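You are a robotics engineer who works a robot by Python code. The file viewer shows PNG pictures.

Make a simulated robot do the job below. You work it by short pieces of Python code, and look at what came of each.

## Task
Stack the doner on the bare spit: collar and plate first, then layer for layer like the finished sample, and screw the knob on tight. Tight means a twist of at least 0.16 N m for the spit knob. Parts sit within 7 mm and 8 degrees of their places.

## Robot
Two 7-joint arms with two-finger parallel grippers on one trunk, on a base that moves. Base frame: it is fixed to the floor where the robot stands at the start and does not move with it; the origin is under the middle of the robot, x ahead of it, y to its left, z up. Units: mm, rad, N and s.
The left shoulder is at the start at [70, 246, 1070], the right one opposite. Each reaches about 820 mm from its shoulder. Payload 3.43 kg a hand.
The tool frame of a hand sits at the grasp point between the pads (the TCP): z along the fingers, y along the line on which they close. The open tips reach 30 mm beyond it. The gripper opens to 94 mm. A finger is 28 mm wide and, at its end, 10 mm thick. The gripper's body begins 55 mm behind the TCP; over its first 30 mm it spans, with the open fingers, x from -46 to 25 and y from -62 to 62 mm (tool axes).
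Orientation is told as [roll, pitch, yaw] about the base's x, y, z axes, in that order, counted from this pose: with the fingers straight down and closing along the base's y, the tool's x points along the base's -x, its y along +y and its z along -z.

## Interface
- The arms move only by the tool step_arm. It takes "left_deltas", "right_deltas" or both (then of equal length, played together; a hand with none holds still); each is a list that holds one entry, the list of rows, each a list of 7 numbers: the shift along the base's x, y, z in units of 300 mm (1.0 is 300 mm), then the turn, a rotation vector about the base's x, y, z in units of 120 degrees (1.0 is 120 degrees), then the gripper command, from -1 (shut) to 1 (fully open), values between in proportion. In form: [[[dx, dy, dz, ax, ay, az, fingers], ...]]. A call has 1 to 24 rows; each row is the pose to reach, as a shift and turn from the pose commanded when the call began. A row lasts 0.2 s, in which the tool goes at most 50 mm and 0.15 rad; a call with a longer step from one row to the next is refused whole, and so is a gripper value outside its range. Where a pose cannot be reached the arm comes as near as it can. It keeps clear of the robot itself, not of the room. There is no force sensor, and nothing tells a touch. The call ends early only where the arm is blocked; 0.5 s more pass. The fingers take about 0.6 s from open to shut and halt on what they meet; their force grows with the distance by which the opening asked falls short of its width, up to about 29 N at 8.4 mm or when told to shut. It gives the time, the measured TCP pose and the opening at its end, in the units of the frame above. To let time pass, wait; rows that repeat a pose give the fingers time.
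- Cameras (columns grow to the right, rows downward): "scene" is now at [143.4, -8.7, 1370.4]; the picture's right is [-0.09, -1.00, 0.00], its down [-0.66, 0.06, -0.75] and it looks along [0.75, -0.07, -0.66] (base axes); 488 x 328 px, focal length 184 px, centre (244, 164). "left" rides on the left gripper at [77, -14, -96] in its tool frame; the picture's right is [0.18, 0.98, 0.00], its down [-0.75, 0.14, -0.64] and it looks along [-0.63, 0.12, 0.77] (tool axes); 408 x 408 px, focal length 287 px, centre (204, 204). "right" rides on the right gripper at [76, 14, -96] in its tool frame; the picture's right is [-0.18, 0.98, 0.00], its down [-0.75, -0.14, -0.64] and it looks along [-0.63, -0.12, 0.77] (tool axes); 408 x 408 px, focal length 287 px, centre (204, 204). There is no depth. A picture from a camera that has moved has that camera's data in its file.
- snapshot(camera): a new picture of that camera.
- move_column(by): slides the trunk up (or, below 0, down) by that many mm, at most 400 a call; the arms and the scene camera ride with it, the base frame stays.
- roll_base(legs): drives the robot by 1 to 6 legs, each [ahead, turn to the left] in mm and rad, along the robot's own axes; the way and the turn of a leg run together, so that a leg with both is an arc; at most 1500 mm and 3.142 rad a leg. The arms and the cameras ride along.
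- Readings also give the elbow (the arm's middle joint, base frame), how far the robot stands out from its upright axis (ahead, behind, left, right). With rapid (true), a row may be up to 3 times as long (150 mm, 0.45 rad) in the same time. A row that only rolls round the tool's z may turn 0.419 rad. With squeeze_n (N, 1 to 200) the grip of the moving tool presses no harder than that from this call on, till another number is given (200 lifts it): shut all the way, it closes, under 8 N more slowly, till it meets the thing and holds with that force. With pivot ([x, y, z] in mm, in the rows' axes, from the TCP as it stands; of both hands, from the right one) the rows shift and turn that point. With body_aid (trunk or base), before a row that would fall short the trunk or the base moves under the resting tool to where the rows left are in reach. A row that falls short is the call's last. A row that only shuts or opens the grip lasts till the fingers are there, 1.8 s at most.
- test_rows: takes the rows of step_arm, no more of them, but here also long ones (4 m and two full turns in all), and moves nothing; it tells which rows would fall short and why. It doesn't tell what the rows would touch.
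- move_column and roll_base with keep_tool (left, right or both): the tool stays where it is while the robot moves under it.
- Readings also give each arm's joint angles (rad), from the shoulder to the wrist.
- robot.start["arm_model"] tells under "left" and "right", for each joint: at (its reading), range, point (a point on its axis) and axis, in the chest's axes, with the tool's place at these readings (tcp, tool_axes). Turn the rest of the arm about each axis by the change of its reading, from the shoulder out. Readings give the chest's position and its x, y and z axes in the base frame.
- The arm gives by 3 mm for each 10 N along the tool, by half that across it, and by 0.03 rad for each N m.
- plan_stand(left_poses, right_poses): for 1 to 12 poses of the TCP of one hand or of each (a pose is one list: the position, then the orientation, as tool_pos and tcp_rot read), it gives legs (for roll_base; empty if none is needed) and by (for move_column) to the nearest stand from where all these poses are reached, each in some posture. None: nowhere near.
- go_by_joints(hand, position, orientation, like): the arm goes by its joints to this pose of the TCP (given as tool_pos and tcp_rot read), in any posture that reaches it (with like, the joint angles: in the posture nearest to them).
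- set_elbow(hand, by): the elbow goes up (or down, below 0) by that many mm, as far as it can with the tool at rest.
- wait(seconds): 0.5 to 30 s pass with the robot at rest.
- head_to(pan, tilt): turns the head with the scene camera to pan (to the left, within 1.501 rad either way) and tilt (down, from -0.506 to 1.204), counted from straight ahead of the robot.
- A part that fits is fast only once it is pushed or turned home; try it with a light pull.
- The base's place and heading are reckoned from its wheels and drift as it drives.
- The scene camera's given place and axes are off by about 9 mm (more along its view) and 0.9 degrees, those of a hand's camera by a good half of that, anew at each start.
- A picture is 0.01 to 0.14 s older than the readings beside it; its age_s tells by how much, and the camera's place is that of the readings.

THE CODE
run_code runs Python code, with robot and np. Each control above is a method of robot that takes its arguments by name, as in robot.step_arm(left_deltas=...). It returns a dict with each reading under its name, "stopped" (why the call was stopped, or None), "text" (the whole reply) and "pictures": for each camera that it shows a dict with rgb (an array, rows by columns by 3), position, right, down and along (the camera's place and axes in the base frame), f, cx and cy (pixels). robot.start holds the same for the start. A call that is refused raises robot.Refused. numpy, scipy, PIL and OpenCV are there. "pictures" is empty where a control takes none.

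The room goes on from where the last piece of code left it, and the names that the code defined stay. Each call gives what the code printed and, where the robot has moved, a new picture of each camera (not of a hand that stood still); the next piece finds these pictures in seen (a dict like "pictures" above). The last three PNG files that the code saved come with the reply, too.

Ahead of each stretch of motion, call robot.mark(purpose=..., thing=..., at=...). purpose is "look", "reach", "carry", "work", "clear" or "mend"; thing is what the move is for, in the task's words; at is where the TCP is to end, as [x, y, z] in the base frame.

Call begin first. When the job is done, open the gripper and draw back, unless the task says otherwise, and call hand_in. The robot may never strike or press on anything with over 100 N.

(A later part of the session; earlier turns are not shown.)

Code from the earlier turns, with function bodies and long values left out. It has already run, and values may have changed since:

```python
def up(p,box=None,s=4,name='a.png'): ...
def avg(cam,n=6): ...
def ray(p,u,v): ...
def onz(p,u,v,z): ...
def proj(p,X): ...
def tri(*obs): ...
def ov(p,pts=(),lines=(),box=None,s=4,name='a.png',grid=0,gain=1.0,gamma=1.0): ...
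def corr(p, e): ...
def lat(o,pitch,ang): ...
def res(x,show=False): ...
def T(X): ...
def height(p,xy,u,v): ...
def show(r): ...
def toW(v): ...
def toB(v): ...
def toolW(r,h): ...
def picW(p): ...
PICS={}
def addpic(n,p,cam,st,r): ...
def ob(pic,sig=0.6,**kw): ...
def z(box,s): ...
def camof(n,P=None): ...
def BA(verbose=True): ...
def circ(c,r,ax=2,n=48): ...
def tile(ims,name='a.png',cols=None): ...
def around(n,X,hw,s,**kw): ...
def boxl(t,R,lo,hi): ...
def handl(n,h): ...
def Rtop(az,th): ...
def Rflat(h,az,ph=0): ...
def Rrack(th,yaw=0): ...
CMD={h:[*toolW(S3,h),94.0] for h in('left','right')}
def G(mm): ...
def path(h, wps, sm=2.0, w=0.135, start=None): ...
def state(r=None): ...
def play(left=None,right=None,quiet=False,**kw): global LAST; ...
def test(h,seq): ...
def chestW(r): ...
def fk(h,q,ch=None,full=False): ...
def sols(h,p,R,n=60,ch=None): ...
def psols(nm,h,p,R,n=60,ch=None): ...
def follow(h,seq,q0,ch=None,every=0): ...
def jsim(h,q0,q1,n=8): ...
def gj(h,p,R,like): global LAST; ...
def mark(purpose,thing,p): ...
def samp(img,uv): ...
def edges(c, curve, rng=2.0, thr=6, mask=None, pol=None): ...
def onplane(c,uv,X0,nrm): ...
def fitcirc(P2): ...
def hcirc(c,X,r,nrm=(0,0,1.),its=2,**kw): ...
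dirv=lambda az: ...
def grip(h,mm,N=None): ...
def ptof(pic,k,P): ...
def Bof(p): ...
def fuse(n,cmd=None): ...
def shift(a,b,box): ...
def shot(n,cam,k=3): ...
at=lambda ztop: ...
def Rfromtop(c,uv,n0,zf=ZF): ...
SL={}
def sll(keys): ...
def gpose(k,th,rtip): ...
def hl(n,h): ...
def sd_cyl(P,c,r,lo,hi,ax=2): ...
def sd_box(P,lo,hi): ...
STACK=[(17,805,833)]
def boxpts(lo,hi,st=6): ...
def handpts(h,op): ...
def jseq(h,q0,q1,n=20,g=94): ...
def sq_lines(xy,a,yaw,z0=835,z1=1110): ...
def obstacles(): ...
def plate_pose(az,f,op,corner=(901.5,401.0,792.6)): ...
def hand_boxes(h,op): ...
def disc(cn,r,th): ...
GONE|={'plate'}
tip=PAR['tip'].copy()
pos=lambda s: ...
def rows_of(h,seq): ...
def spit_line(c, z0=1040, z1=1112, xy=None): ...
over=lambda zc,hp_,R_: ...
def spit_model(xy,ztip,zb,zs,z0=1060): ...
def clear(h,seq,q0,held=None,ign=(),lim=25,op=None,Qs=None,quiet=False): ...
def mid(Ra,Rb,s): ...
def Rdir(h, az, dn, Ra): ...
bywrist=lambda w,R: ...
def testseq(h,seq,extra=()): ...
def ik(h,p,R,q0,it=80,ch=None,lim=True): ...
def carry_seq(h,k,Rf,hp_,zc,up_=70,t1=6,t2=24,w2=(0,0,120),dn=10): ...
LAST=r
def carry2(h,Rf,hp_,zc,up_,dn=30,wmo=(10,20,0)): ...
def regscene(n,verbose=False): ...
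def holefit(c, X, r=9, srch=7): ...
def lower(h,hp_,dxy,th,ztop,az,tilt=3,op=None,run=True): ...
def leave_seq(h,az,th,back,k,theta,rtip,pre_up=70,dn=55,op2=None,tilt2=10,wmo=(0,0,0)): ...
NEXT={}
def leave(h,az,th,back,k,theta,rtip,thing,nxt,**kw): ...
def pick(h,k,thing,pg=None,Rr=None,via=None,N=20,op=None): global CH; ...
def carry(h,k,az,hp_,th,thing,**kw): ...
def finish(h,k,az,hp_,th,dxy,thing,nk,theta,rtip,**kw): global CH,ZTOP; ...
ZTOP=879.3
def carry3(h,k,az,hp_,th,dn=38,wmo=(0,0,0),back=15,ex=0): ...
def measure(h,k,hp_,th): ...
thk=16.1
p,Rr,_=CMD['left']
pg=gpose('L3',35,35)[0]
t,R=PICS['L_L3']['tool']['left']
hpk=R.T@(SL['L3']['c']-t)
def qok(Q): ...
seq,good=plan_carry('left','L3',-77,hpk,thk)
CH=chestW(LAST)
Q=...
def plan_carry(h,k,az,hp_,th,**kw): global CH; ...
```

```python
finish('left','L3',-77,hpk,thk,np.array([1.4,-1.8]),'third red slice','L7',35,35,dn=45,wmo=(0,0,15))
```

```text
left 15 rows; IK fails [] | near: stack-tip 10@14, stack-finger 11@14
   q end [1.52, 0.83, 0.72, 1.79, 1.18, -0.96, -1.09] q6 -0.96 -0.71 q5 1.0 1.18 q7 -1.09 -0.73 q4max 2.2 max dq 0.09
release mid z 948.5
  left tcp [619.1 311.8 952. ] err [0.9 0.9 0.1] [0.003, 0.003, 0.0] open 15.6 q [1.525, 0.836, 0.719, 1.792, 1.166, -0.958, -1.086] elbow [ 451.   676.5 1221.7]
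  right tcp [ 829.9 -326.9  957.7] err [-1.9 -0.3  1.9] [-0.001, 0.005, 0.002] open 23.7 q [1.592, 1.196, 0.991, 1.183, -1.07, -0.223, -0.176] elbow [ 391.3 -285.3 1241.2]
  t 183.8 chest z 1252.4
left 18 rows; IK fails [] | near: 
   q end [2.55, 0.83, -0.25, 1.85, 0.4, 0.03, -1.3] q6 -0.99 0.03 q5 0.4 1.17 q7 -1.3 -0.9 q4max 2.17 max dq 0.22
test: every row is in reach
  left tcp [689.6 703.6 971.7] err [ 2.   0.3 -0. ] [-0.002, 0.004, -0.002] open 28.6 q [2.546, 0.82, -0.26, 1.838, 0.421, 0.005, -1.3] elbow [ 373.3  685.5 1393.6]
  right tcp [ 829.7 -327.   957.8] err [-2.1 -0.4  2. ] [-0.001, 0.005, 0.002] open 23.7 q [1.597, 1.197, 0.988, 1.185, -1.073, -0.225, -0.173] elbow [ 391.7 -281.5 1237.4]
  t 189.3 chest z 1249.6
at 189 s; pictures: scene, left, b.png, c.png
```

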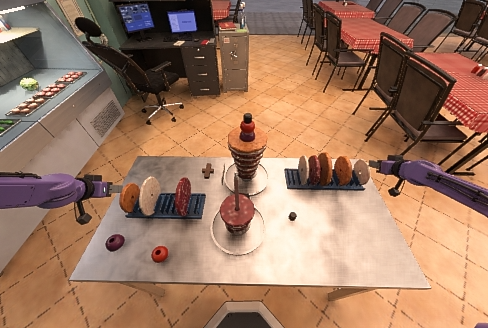

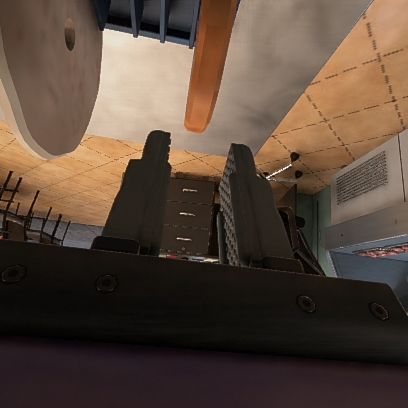

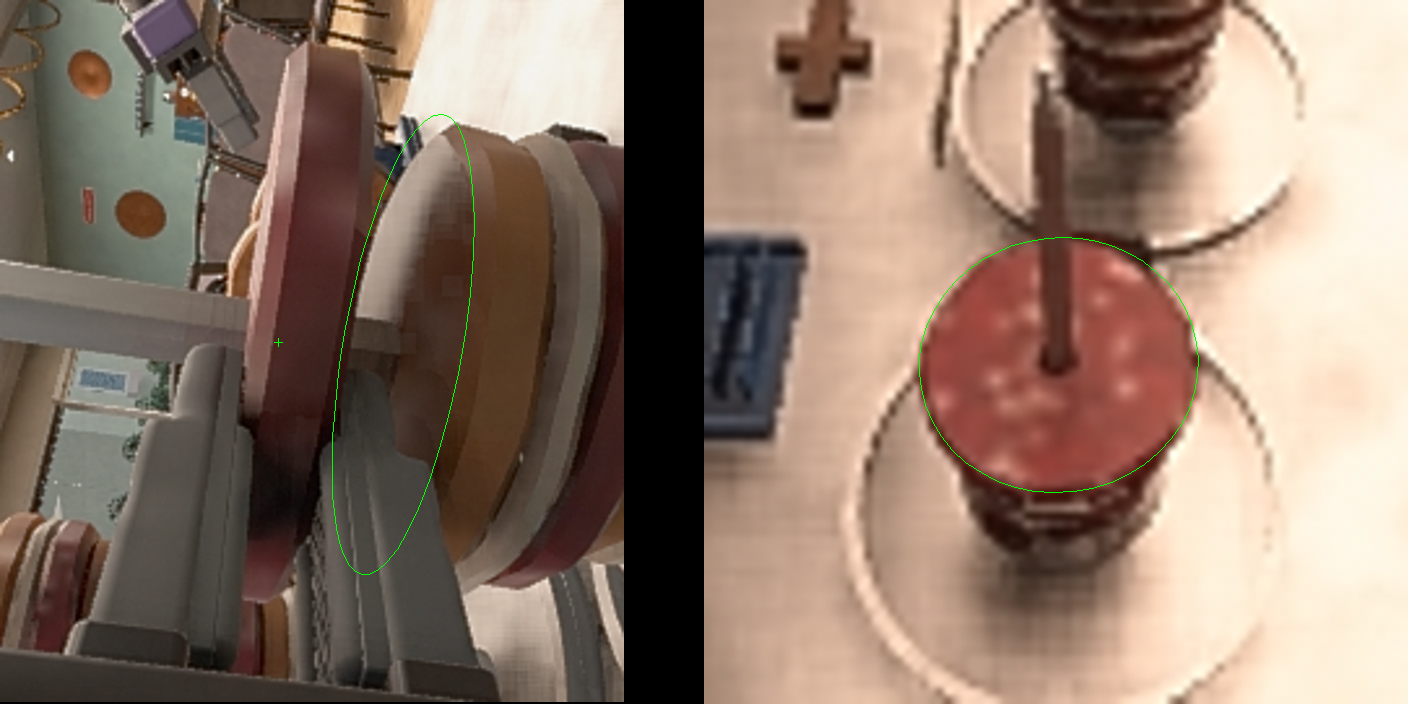

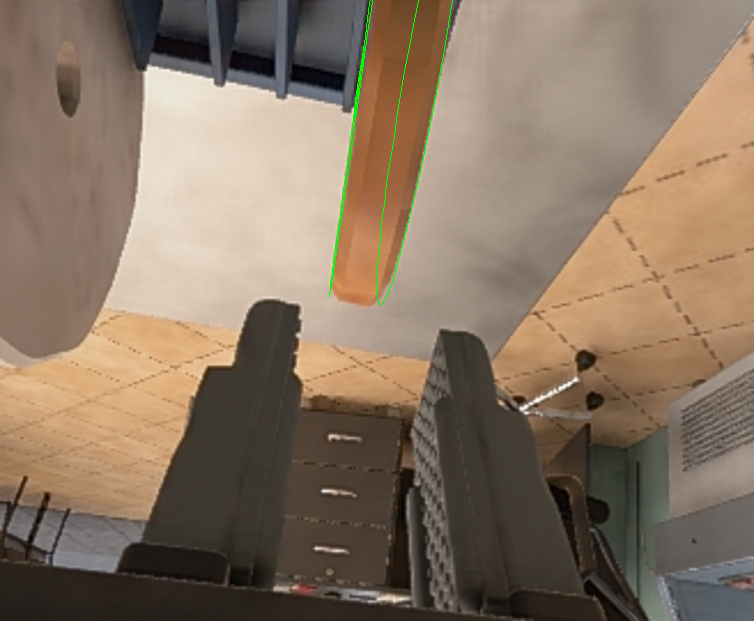

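```python
h='right';k='R8';thing='third white slice'
pg,Rr=gpose('R8',50,35)
hpk,opk=pick(h,k,thing,pg,Rr,N=26)
thk=10
assert 8.5<opk<10.5
dxy=carry(h,k,85,hpk,thk,thing)
```

```text
right 6 rows; IK fails [] | near: 
   q end [1.22, 1.13, 1.3, 1.05, -0.88, -0.16, -0.49] q6 -0.2 -0.16 q5 -1.07 -0.88 q7 -0.49 -0.18 q4max 1.18 max dq 0.12
test: every row is in reach
  left tcp [689.2 703.9 971.9] err [1.6 0.5 0.2] [-0.003, 0.004, -0.004] open 28.6 q [2.548, 0.822, -0.262, 1.84, 0.421, 0.005, -1.3] elbow [ 373.3  688.1 1394.4]
  right tcp [ 825.4 -327.5  890.9] err [-1.  -0.9  0.6] [-0.001, 0.001, 0.002] open 9.3 q [1.232, 1.129, 1.29, 1.049, -0.853, -0.162, -0.508] elbow [ 401.7 -272.6 1190.6]
  t 191.7 chest z 1249.6
in hand [-0.2  0.3 65.6] opening 9.3
[(np.float64(0.51), 8, 0, 0), (np.float64(0.47), 14, 0, 0), (np.float64(0.47), 22, 0, 0), (np.float64(0.47), 30, 0, 0), (np.float64(0.48), 38, 0, 0)]
right 21 rows; IK fails [] | near: 
   q end [1.56, 1.12, 1.33, 2.11, 0.41, -0.58, -0.3] q6 -0.58 -0.15 q5 -1.28 0.41 q7 -0.48 0.23 q4max 2.12 max dq 0.26
test: every row is in reach
  left tcp [689.2 704.  971.9] err [1.6 0.6 0.2] [-0.003, 0.004, -0.004] open 28.6 q [2.553, 0.815, -0.265, 1.841, 0.424, 0.002, -1.299] elbow [ 374.   686.8 1392.9]
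  right tcp [ 627.1  184.9 1167.7] err [-0.1  1.6  0.2] [-0.001, 0.001, 0.001] open 9.2 q [1.52, 1.124, 1.386, 2.112, 0.356, -0.572, -0.248] elbow [ 414.3 -268.4 1236.9]
  t 196.5 chest z 1249.6
  reg 9 [-0.2 -0.2 -2.5]
  hole grid [-2.8  1.8] edge [-2.9  1.9] r 8.3 n 48 score 8.9
  hole [-2.9  1.9] hand err [-0.2  0.8  0.7] spit t -0.7 -> shift [ 3.  -1.6] tilt 0.11
at 197 s; pictures: scene, right, a.png
```

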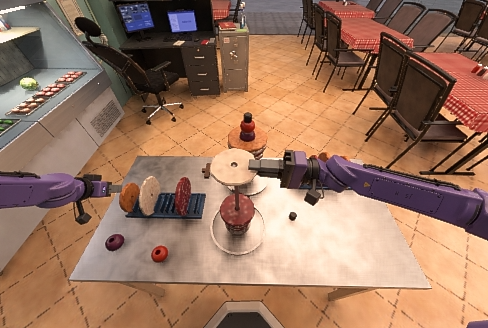

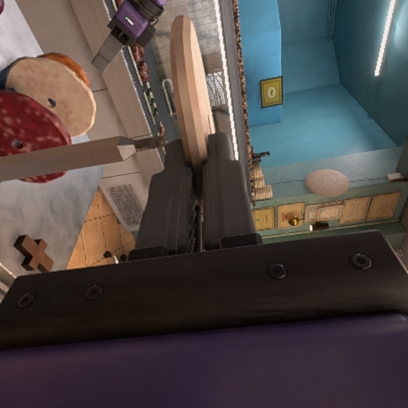

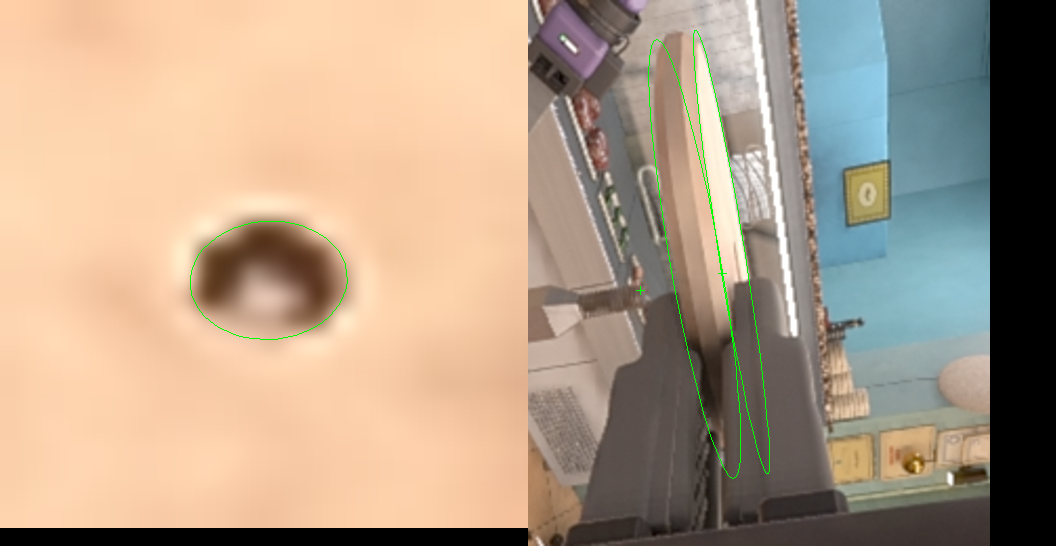

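```python
finish(h,k,85,hpk,thk,dxy,thing,'R3',45,43.5,dn=45,wmo=(-30,0,0))
```

```text
right 14 rows; IK fails [] | near: stack-finger 5@13, stack-tip 9@13
   q end [1.07, 0.91, 1.37, 1.73, 0.44, -0.76, -0.63] q6 -0.76 -0.58 q5 0.36 0.44 q7 -0.63 -0.26 q4max 2.1 max dq 0.06
release mid z 960.0
  left tcp [689.1 703.7 972.1] err [1.5 0.4 0.4] [-0.002, 0.004, -0.002] open 28.6 q [2.555, 0.815, -0.267, 1.841, 0.424, 0.0, -1.297] elbow [ 374.   686.8 1392.9]
  right tcp [627.2 181.6 963.4] err [-3.  -0.2 -0. ] [0.001, -0.001, -0.003] open 9.2 q [1.063, 0.918, 1.384, 1.745, 0.424, -0.749, -0.63] elbow [ 434.  -232.4 1145.9]
  t 199.8 chest z 1249.3
right 17 rows; IK fails [] | near: 
   q end [2.19, 0.11, -0.13, 1.69, -0.52, 0.36, 0.25] q6 -0.8 0.36 q5 -0.74 0.42 q7 -0.62 0.31 q4max 2.12 max dq 0.23
test: every row is in reach
  left tcp [689.2 704.  971.9] err [1.6 0.6 0.2] [-0.003, 0.004, -0.005] open 28.6 q [2.555, 0.813, -0.267, 1.843, 0.424, 0.0, -1.297] elbow [ 369.9  684.  1390.1]
  right tcp [827.1 -94.4 980.2] err [0.9 2.2 1.2] [0.001, 0.003, 0.005] open 28.4 q [2.201, 0.124, -0.126, 1.691, -0.52, 0.349, 0.244] elbow [ 510.2  -57.6 1393. ]
  t 204.4 chest z 1247.6
at 204 s; pictures: scene, right, b.png, c.png
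```

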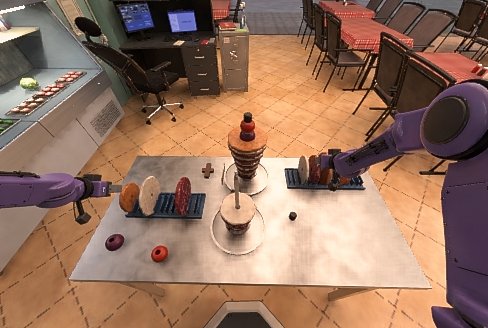

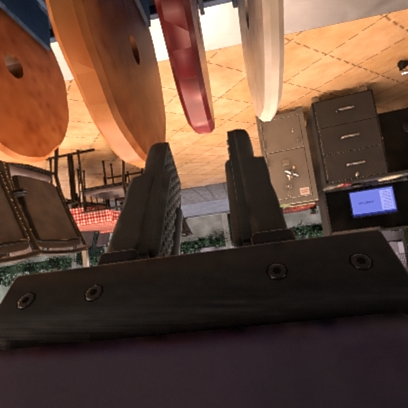

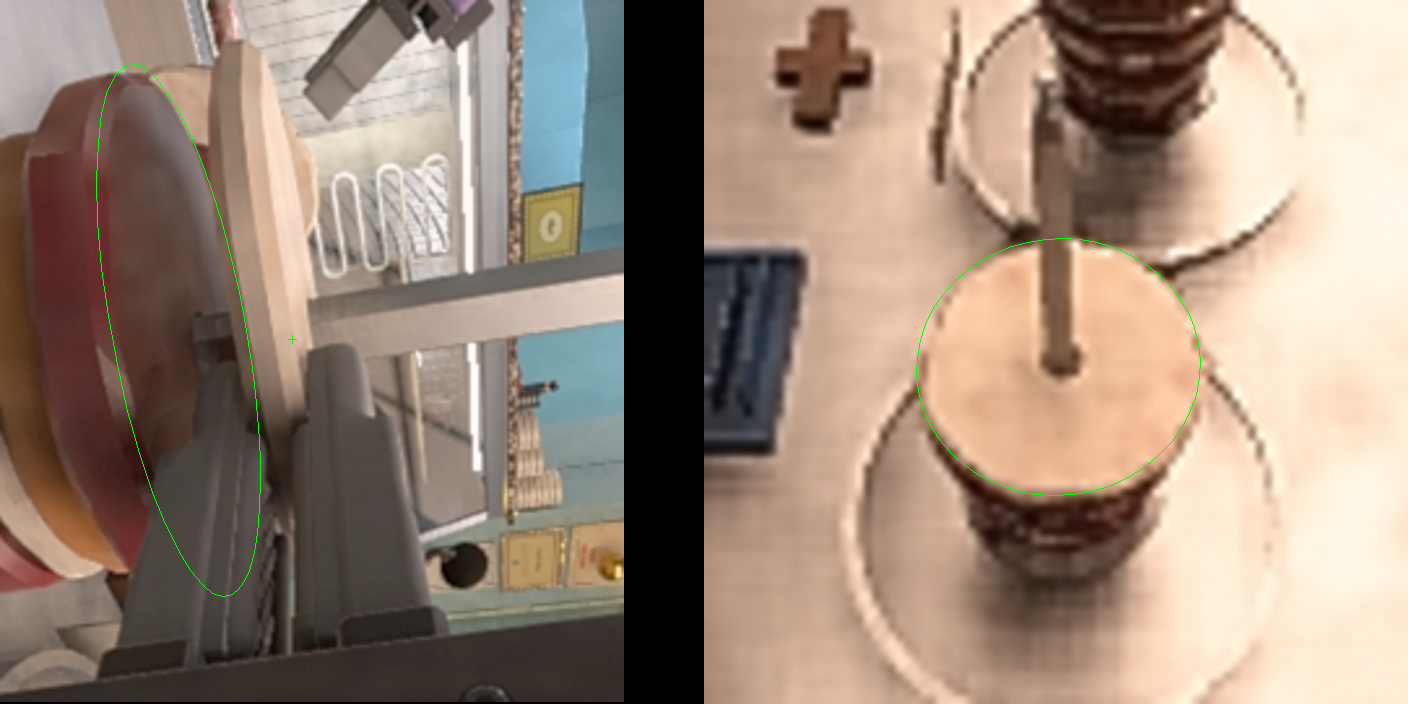

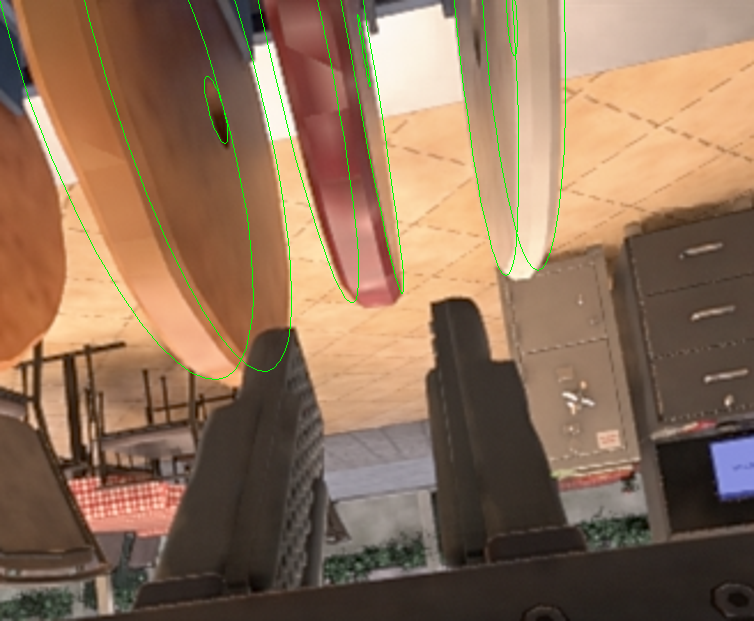

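```python
h='left';k='L7';thing='third orange slice'
print(np.linalg.norm(NEXT['left'][1]-SL['L7']['c'])-30)
hpk,opk=pick(h,k,thing,N=26)
thk=16.1
assert 14.8<opk<16.6
dxy=carry(h,k,-77,hpk,thk,thing)
```

```text
35.0
left 6 rows; IK fails [] | near: 
   q end [2.28, 0.99, -0.04, 1.74, 0.31, 0.12, -1.39] q6 0.03 0.12 q5 0.31 0.41 q7 -1.39 -1.31 q4max 1.84 max dq 0.08
test: every row is in reach
  left tcp [687.4 704.7 900.5] err [-0.2  1.3 -1.2] [-0.002, 0.005, -0.003] open 15.8 q [2.278, 0.988, -0.044, 1.73, 0.298, 0.106, -1.365] elbow [ 379.8  716.  1326.8]
  right tcp [825.5 -94.2 979.1] err [-0.7  2.4  0.1] [0.0, 0.003, 0.004] open 28.4 q [2.199, 0.122, -0.126, 1.689, -0.518, 0.347, 0.244] elbow [ 509.2  -56.8 1392.8]
  t 206.7 chest z 1247.6
in hand [-0.7 -0.5 64.5] opening 15.8
[(np.float64(9.62), 8, 0, 0), (np.float64(9.59), 14, 0, 0), (np.float64(0.51), 22, 0, 0), (np.float64(0.46), 30, 0, 0), (np.float64(0.34), 38, 0, 0)]
left 20 rows; IK fails [] | near: spit-held 15@15
   q end [2.35, 0.99, 0.45, 2.2, 1.19, -0.8, -0.8] q6 -0.8 0.11 q5 0.3 1.19 q7 -1.36 -0.8 q4max 2.21 max dq 0.14
test: every row is in reach
  left tcp [ 618.8  309.3 1170.8] err [ 1.9 -2.2  0.2] [0.006, 0.001, -0.001] open 15.8 q [2.339, 0.984, 0.456, 2.199, 1.196, -0.798, -0.808] elbow [ 381.7  706.2 1349.3]
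  right tcp [825.3 -94.5 978.6] err [-0.9  2.  -0.4] [0.0, 0.003, 0.004] open 28.4 q [2.189, 0.12, -0.126, 1.684, -0.518, 0.354, 0.243] elbow [ 509.2  -60.4 1393.7]
  t 211.2 chest z 1250.9
  reg 9 [ 0.2 -0.1  0. ]
  hole grid [ 0.3 -0.2] edge [ 0.5 -0.7] r 8.2 n 40 score 8.2
  hole [ 0.5 -0.7] hand err [ 0.8 -1.   0.5] spit t -0.6 -> shift [ 0.4 -0.4] tilt 0.31
at 211 s; pictures: scene, left, a.png
```

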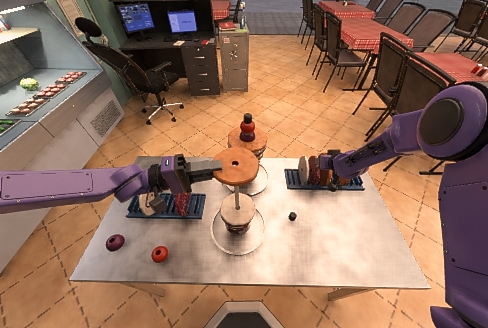

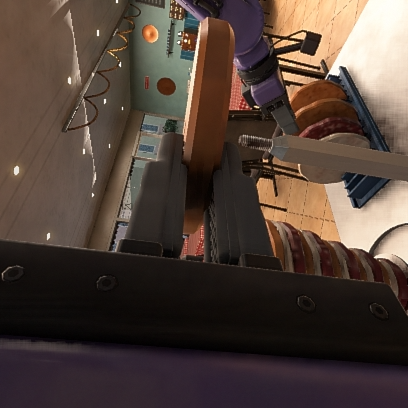

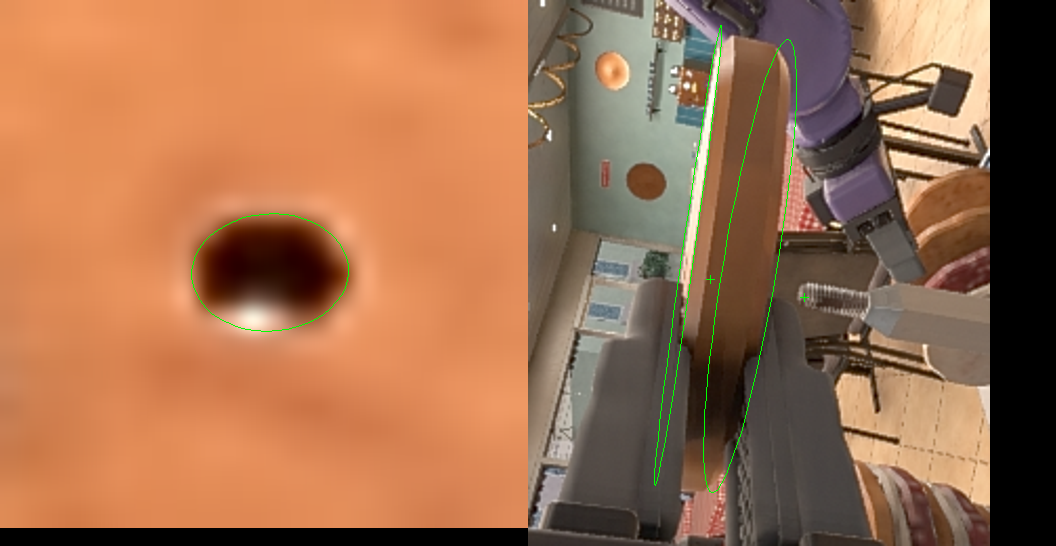

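```python
finish(h,k,-77,hpk,thk,dxy,thing,'L2',35,52,dn=45,wmo=(0,0,15))
```

```text
left 14 rows; IK fails [] | near: stack-finger 7@13, stack-tip 10@13
   q end [1.69, 0.79, 0.57, 1.87, 1.3, -1.01, -1.12] q6 -1.01 -0.81 q5 1.19 1.3 q7 -1.12 -0.81 q4max 2.2 max dq 0.09
release mid z 974.6
  left tcp [616.6 312.3 976.7] err [-0.7  1.3 -1.3] [-0.002, -0.003, 0.005] open 15.8 q [1.693, 0.801, 0.574, 1.869, 1.304, -1.005, -1.119] elbow [ 455.9  668.6 1251.9]
  right tcp [826.1 -95.6 978.7] err [-0.2  1.  -0.3] [0.0, 0.003, 0.004] open 28.4 q [2.196, 0.122, -0.126, 1.688, -0.518, 0.351, 0.243] elbow [ 509.4  -59.5 1393. ]
  t 214.5 chest z 1249.3
left 17 rows; IK fails [] | near: 
   q end [2.41, 0.7, 0.3, 2.22, 0.64, 0.71, -1.55] q6 -1.03 0.71 q5 0.64 1.3 q7 -1.55 -0.96 q4max 2.33 max dq 0.26
test: every row is in reach
  left tcp [ 674.7  474.7 1003.3] err [-1.2  1.3  0.6] [-0.003, 0.001, -0.004] open 29.3 q [2.417, 0.691, 0.293, 2.224, 0.635, 0.695, -1.536] elbow [ 415.7  648.8 1406.2]
  right tcp [825.9 -95.2 978.9] err [-0.3  1.4 -0.1] [0.0, 0.003, 0.004] open 28.4 q [2.189, 0.12, -0.126, 1.686, -0.518, 0.354, 0.243] elbow [ 510.   -57.6 1392.5]
  t 219.6 chest z 1250.6
at 220 s; pictures: scene, left, b.png, c.png
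```

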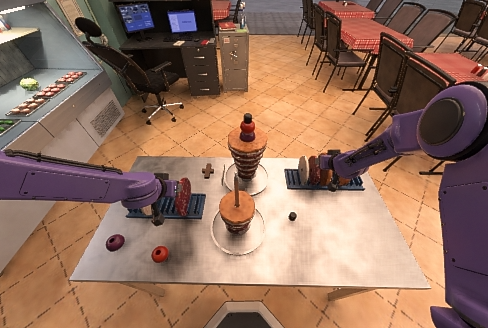

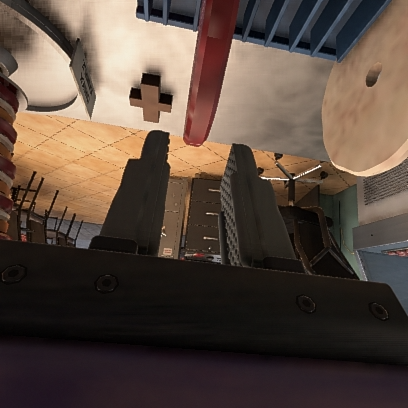

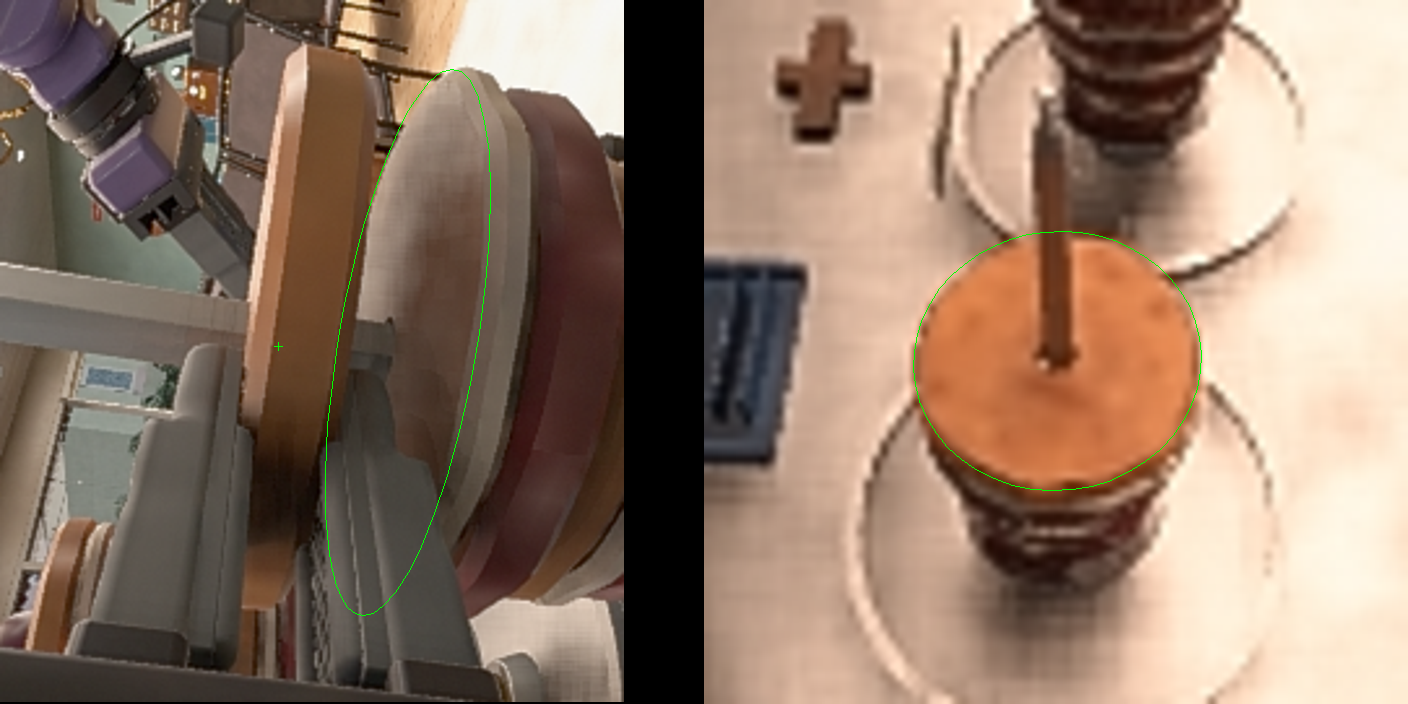

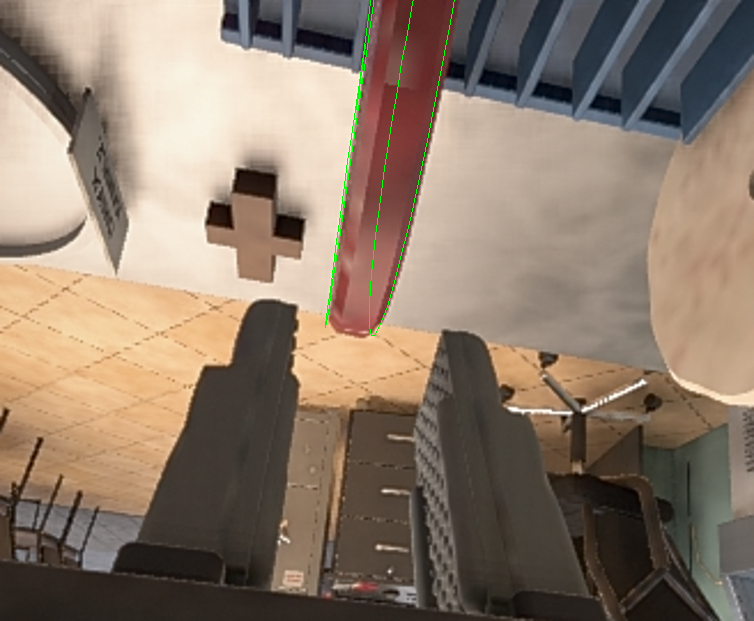

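```python
h='right';k='R3';thing='fourth red slice'
print(np.linalg.norm(NEXT[h][1]-SL[k]['c'])-30)
hpk,opk=pick(h,k,thing,N=28)
thk=16.1
assert 14.8<opk<16.6
dxy=carry(h,k,85,hpk,thk,thing)
```

```text
43.500000000000014
right 6 rows; IK fails [] | near: R4-finger 8@5, R2-finger 10@5
   q end [1.97, 0.09, -0.14, 1.56, -0.49, 0.46, 0.21] q6 0.37 0.46 q5 -0.51 -0.49 q7 0.21 0.24 q4max 1.67 max dq 0.06
test: every row is in reach
  left tcp [ 674.7  474.8 1003.3] err [-1.2  1.4  0.6] [-0.002, 0.003, -0.002] open 29.3 q [2.417, 0.689, 0.293, 2.224, 0.637, 0.696, -1.536] elbow [ 414.6  648.2 1403.9]
  right tcp [825.3 -95.7 910.8] err [-0.9  0.8  1.8] [0.0, 0.003, 0.004] open 15.3 q [1.977, 0.098, -0.133, 1.56, -0.489, 0.456, 0.208] elbow [ 533.7  -52.8 1333.1]
  t 221.7 chest z 1250.7
in hand [-0.  -0.8 74.3] opening 15.3
[(np.float64(9.73), 8, 1, 0), (np.float64(9.59), 14, 1, 0), (np.float64(0.53), 22, 2, 12), (np.float64(0.47), 30, 2, 12), (np.float64(0.44), 38, 2, 12)]
right 20 rows; IK fails [] | near: R4-finger 15@0, R2-finger 17@0
   q end [1.59, 1.14, 1.31, 2.11, 0.42, -0.61, -0.29] q6 -0.61 0.46 q5 -0.63 0.42 q7 -0.29 0.31 q4max 2.14 max dq 0.23
test: every row is in reach
  left tcp [ 675.   474.8 1003.1] err [-0.9  1.4  0.4] [-0.001, 0.004, -0.002] open 29.3 q [2.421, 0.689, 0.291, 2.224, 0.641, 0.695, -1.538] elbow [ 413.6  649.4 1403.7]
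  right tcp [ 624.9  175.6 1171.1] err [-1.7  1.   0.5] [-0.005, 0.0, 0.002] open 15.3 q [1.644, 1.143, 1.253, 2.117, 0.454, -0.613, -0.305] elbow [ 409.5 -275.5 1254. ]
  t 226.4 chest z 1250.3
  reg 9 [ 0.2 -0.2 -0.9]
  hole grid [-3.5 -0.4] edge [-3.5 -0.1] r 8.4 n 40 score 6.7
  hole [-3.5 -0.1] hand err [-0.8  0.1  0.7] spit t -0.3 -> shift [ 3.  -0.2] tilt 0.25
at 226 s; pictures: scene, right, a.png
```

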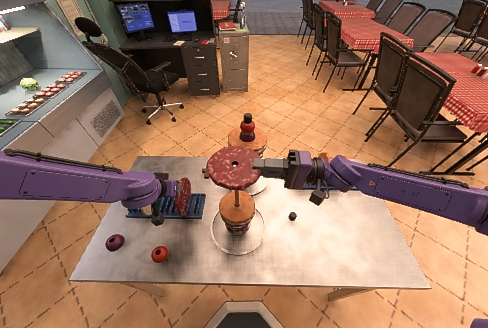

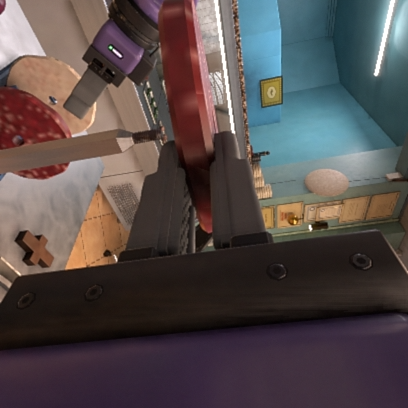

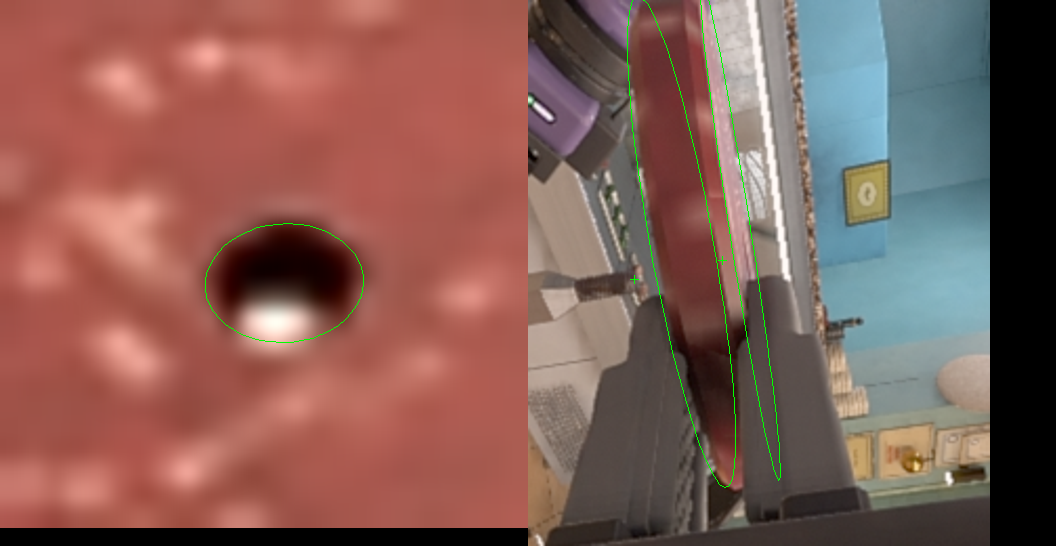

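```python
finish(h,k,85,hpk,thk,np.array([2.0,-0.2]),thing,'R2',45,43.5,dn=45,wmo=(-30,0,0))
```

```text
right 13 rows; IK fails [] | near: stack-tip 9@12, stack-finger 11@12
   q end [1.23, 0.96, 1.24, 1.82, 0.54, -0.75, -0.67] q6 -0.75 -0.62 q5 0.46 0.54 q7 -0.67 -0.32 q4max 2.11 max dq 0.05
release mid z 988.8
  left tcp [ 675.   474.8 1003.2] err [-0.9  1.4  0.5] [-0.001, 0.004, -0.002] open 29.3 q [2.421, 0.689, 0.291, 2.224, 0.641, 0.695, -1.538] elbow [ 416.6  647.1 1402.8]
  right tcp [628.2 173.8 993.5] err [-0.5 -0.7  0.9] [0.0, -0.002, 0.0] open 15.3 q [1.248, 0.962, 1.229, 1.824, 0.548, -0.75, -0.674] elbow [ 437.  -243.7 1181. ]
  t 229.4 chest z 1250.3
right 17 rows; IK fails [] | near: 
   q end [2.19, 0.02, -0.08, 1.71, -0.29, 0.35, 0.12] q6 -0.8 0.35 q5 -0.48 0.55 q7 -0.67 0.16 q4max 2.16 max dq 0.25
test: every row is in reach
  left tcp [ 674.7  474.9 1003.2] err [-1.2  1.5  0.5] [-0.002, 0.003, -0.0] open 29.3 q [2.424, 0.688, 0.291, 2.225, 0.642, 0.695, -1.539] elbow [ 415.1  647.7 1405.9]
  right tcp [828.1 -50.4 980.4] err [1.5 0.2 1.4] [-0.001, 0.004, 0.002] open 23.6 q [2.196, 0.023, -0.079, 1.703, -0.288, 0.344, 0.117] elbow [ 509.3  -25.7 1395.8]
  t 234.1 chest z 1249.9
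at 234 s; pictures: scene, right, b.png, c.png
```

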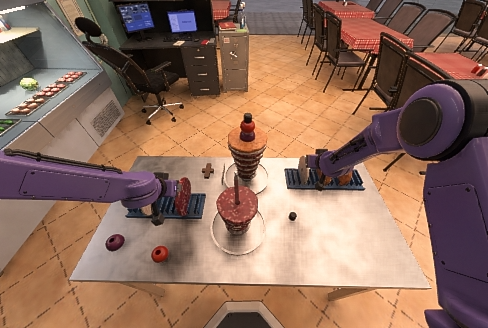

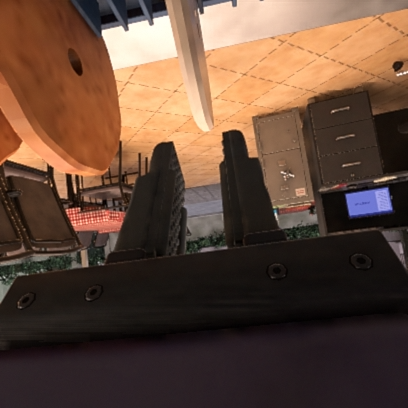

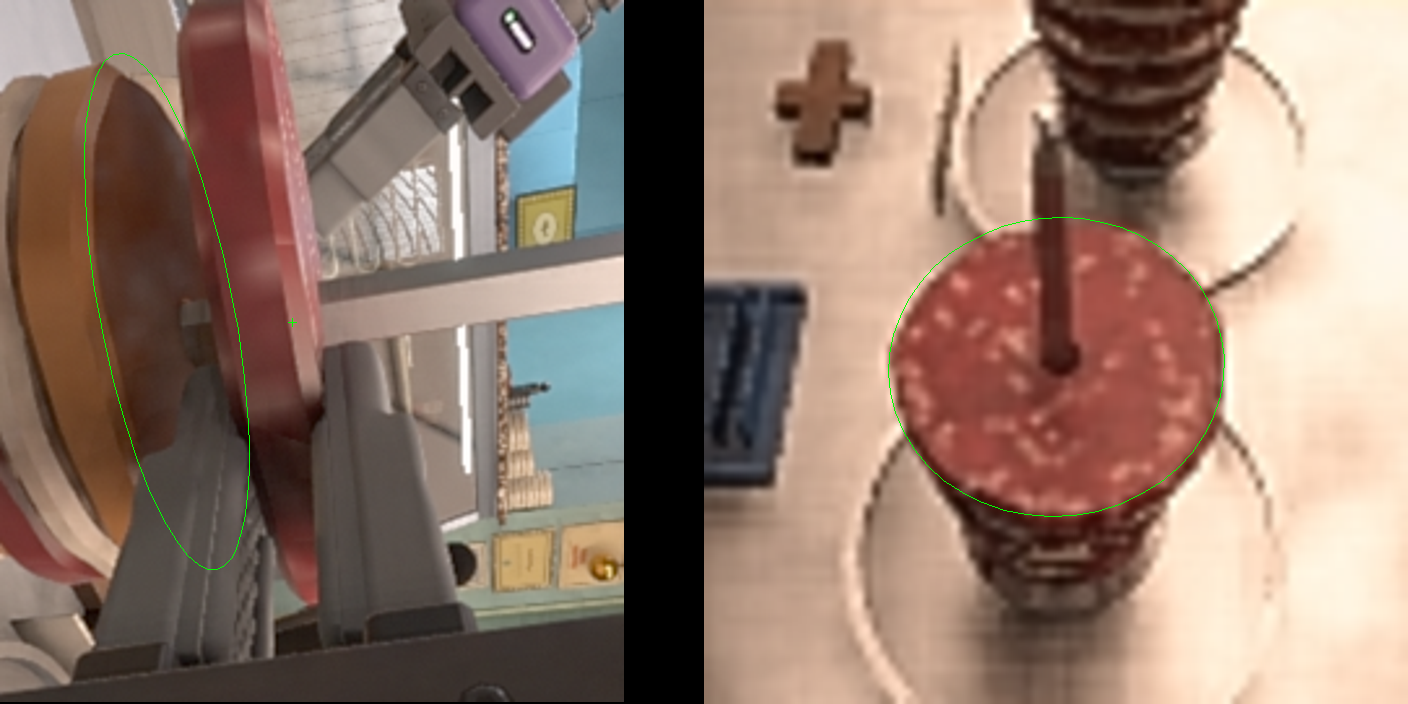

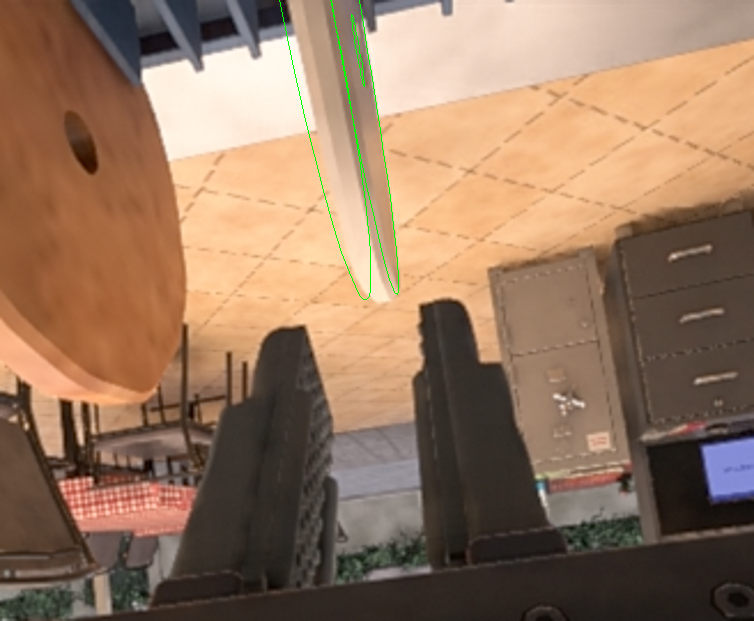

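```python
h='right';k='R2';thing='fourth white slice'
hpk,opk=pick(h,k,thing,N=28)
thk=10
assert 8.3<opk<10.5
dxy=carry(h,k,85,hpk,thk,thing)
```

```text
right 6 rows; IK fails [] | near: 
   q end [1.98, 0.01, -0.09, 1.58, -0.29, 0.45, 0.09] q6 0.36 0.45 q5 -0.29 -0.29 q7 0.09 0.11 q4max 1.7 max dq 0.06
test: every row is in reach
  left tcp [ 674.8  474.8 1003.2] err [-1.1  1.4  0.5] [-0.002, 0.003, -0.002] open 29.3 q [2.424, 0.688, 0.291, 2.225, 0.642, 0.695, -1.539] elbow [ 415.1  647.7 1405.9]
  right tcp [827.3 -50.1 909.9] err [0.7 0.4 0.9] [-0.004, 0.003, -0.002] open 9.5 q [1.983, 0.002, -0.091, 1.58, -0.278, 0.445, 0.089] elbow [ 534.3  -23.5 1336.2]
  t 236.2 chest z 1249.9
in hand [ 0.1 -0.2 73.3] opening 9.5
[(np.float64(9.84), 8, 4, 12), (np.float64(9.84), 14, 4, 12), (np.float64(9.63), 22, 4, 12), (np.float64(9.54), 30, 4, 12), (np.float64(0.44), 38, 3, 12)]
right 18 rows; IK fails [] | near: spit-held 16@13
   q end [1.53, 1.15, 1.37, 2.11, 0.37, -0.61, -0.25] q6 -0.61 0.44 q5 -0.63 0.37 q7 -0.25 0.23 q4max 2.16 max dq 0.25
test: every row is in reach
  left tcp [ 675.2  474.6 1003.1] err [-0.7  1.2  0.4] [-0.002, 0.003, -0.002] open 29.3 q [2.423, 0.688, 0.291, 2.224, 0.644, 0.693, -1.539] elbow [ 415.1  647.7 1405.9]
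  right tcp [ 624.6  174.2 1166.8] err [-2.3 -1.3 -0.7] [-0.002, 0.001, -0.001] open 9.5 q [1.588, 1.15, 1.302, 2.119, 0.421, -0.607, -0.29] elbow [ 406.5 -273.6 1244.5]
  t 240.6 chest z 1249.9
  reg 8 [ 0.  -0.2 -1.7]
  hole grid [-4.2 -1.6] edge [-3.9 -1.7] r 8.3 n 41 score 8.2
  hole [-3.9 -1.7] hand err [-2.7 -2.1  0.1] spit t -0.3 -> shift [ 1.9 -0.2] tilt 0.1
at 241 s; pictures: scene, right, a.png
```

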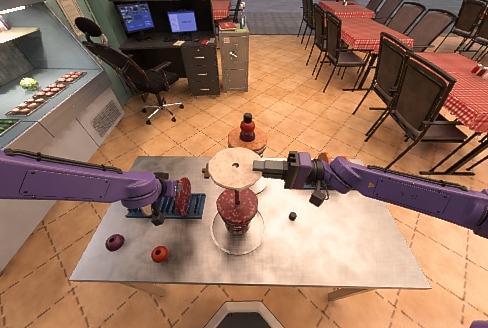

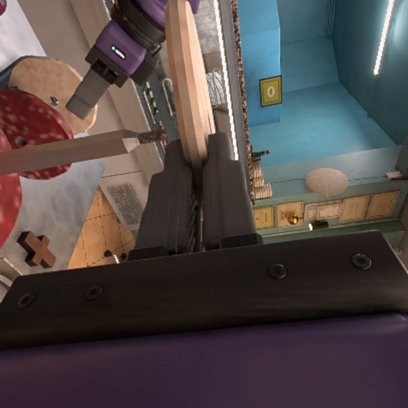

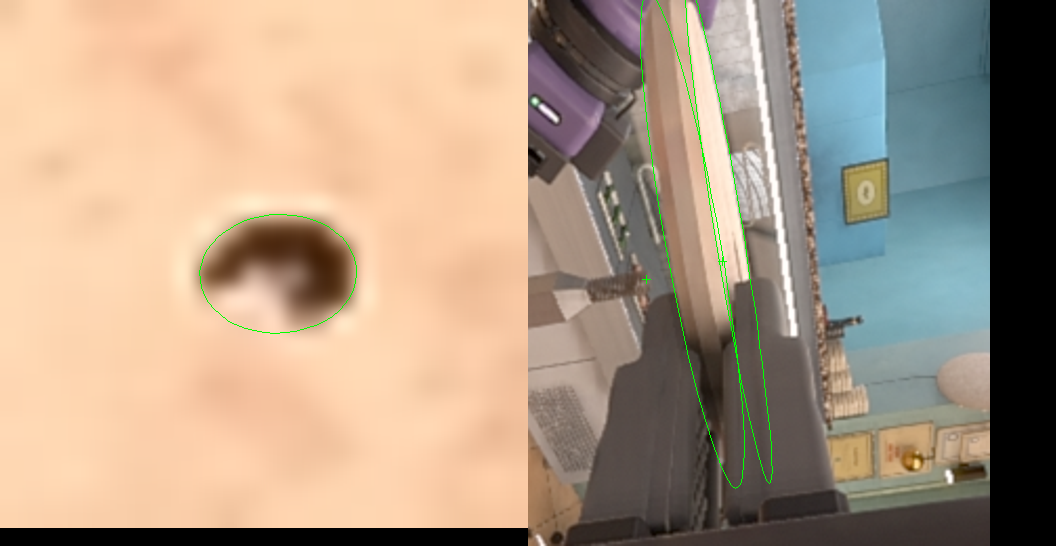

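```python
finish(h,k,85,hpk,thk,np.array([2.2,0.1]),thing,'R6',48,43.5,dn=45,wmo=(-30,0,0))
```

```text
right 13 rows; IK fails [] | near: stack-finger 5@12, stack-tip 9@12
   q end [1.23, 0.98, 1.29, 1.85, 0.48, -0.73, -0.61] q6 -0.73 -0.61 q5 0.43 0.48 q7 -0.61 -0.3 q4max 2.1 max dq 0.04
release mid z 1001.8
  left tcp [ 675.   474.3 1003.2] err [-0.9  0.9  0.5] [0.001, 0.002, 0.0] open 29.3 q [2.412, 0.689, 0.295, 2.22, 0.63, 0.696, -1.532] elbow [ 417.8  648.9 1404.9]
  right tcp [ 629.5  175.4 1008.7] err [ 0.4 -0.4  3. ] [0.001, -0.0, 0.001] open 9.5 q [1.204, 0.988, 1.316, 1.85, 0.452, -0.723, -0.592] elbow [ 430.1 -248.3 1180.2]
  t 243.6 chest z 1252.5
Traceback (most recent call last):
  File "code102", line 1, in <module>
    finish(h,k,85,hpk,thk,np.array([2.2,0.1]),thing,'R6',48,43.5,dn=45,wmo=(-30,0,0))
    ~~~~~~^^^^^^^^^^^^^^^^^^^^^^^^^^^^^^^^^^^^^^^^^^^^^^^^^^^^^^^^^^^^^^^^^^^^^^^^^^^
  File "code79", line 9, in finish
    assert np.linalg.norm(t-CMD[h][0])<3.5 and abs(LAST[h+'_opening']-op0)<.6
           ^^^^^^^^^^^^^^^^^^^^^^^^^^^^^^^^^^^^^^^^^^^^^^^^^^^^^^^^^^^^^^^^^^
AssertionError
at 244 s; pictures: scene, right, b.png
```

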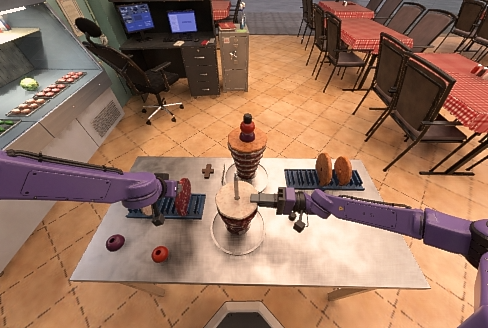

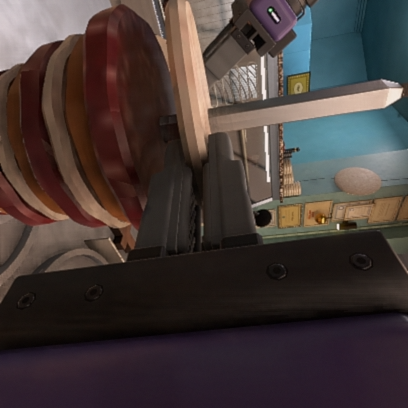

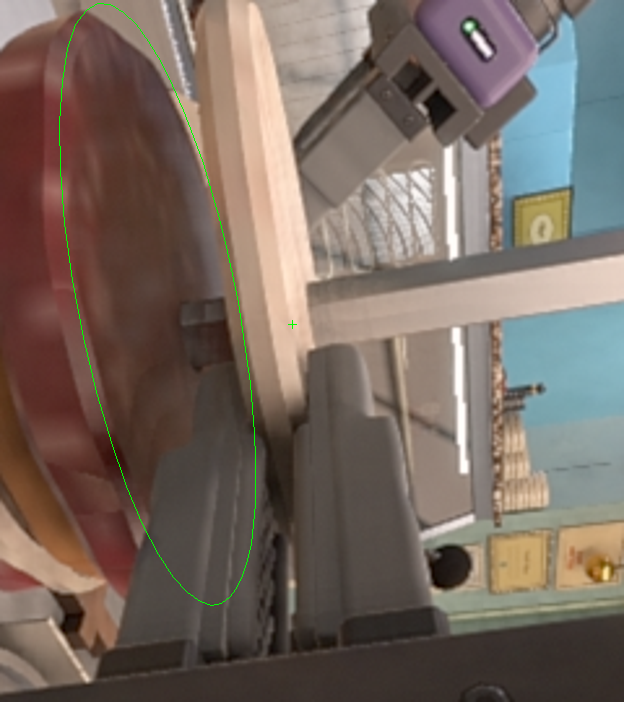

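```python
def finish2(h,k,az,hp_,th,thing,nk,theta,rtip,**kw):
    global ZTOP,CH
    STACK.append((SL[k]['R']+1,ZTOP,ZTOP+th)); ZTOP+=th; CH=chestW(LAST)
    back=SL[k]['R']+2-(hp_[2]-30)+10
    leave(h,az,th,back,nk,theta,rtip,thing,'',**kw)
    shot('Ad_'+k,'scene',4); shot(h[0].upper()+'p_'+nk,h,2)
    j=int(nk[1]); nb=[x_ for x_ in(nk[0]+str(j-1),nk,nk[0]+str(j+1)) if x_ in SL and x_ not in GONE]
    tile([around('Ad_'+k,np.r_[tip[:2],ZTOP],44,8,lines=[circ(np.r_[tip[:2],ZTOP],SL[k]['R'])])],'b.png')
    ov(camof(h[0].upper()+'p_'+nk),lines=sll(nb),box=(40,0,368,270),s=2.3,name='c.png',gamma=.75)
print(ZTOP)
finish2(h,k,85,hpk,thk,thing,'R6',48,43.5,dn=45,wmo=(-30,0,0))
```

```text
979.8000000000001
right 19 rows; IK fails [] | near: 
   q end [2.0, 1.1, 0.54, 1.51, -2.18, -0.27, 1.18] q6 -0.77 -0.27 q5 -2.18 0.45 q7 -0.6 1.18 q4max 2.11 max dq 0.24
test: every row is in reach
  left tcp [ 675.4  474.2 1003.1] err [-0.5  0.8  0.4] [-0.002, 0.003, -0.0] open 29.3 q [2.429, 0.686, 0.29, 2.225, 0.653, 0.691, -1.543] elbow [ 412.9  650.3 1405.1]
  right tcp [ 819.9 -233.5  977. ] err [-2.5  1.   0.8] [0.002, 0.002, 0.003] open 28.4 q [2.039, 1.105, 0.511, 1.529, -2.145, -0.269, 1.148] elbow [ 404.2 -271.4 1290.4]
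  t 248.6 chest z 1247.4
at 249 s; pictures: scene, right, b.png, c.png
```

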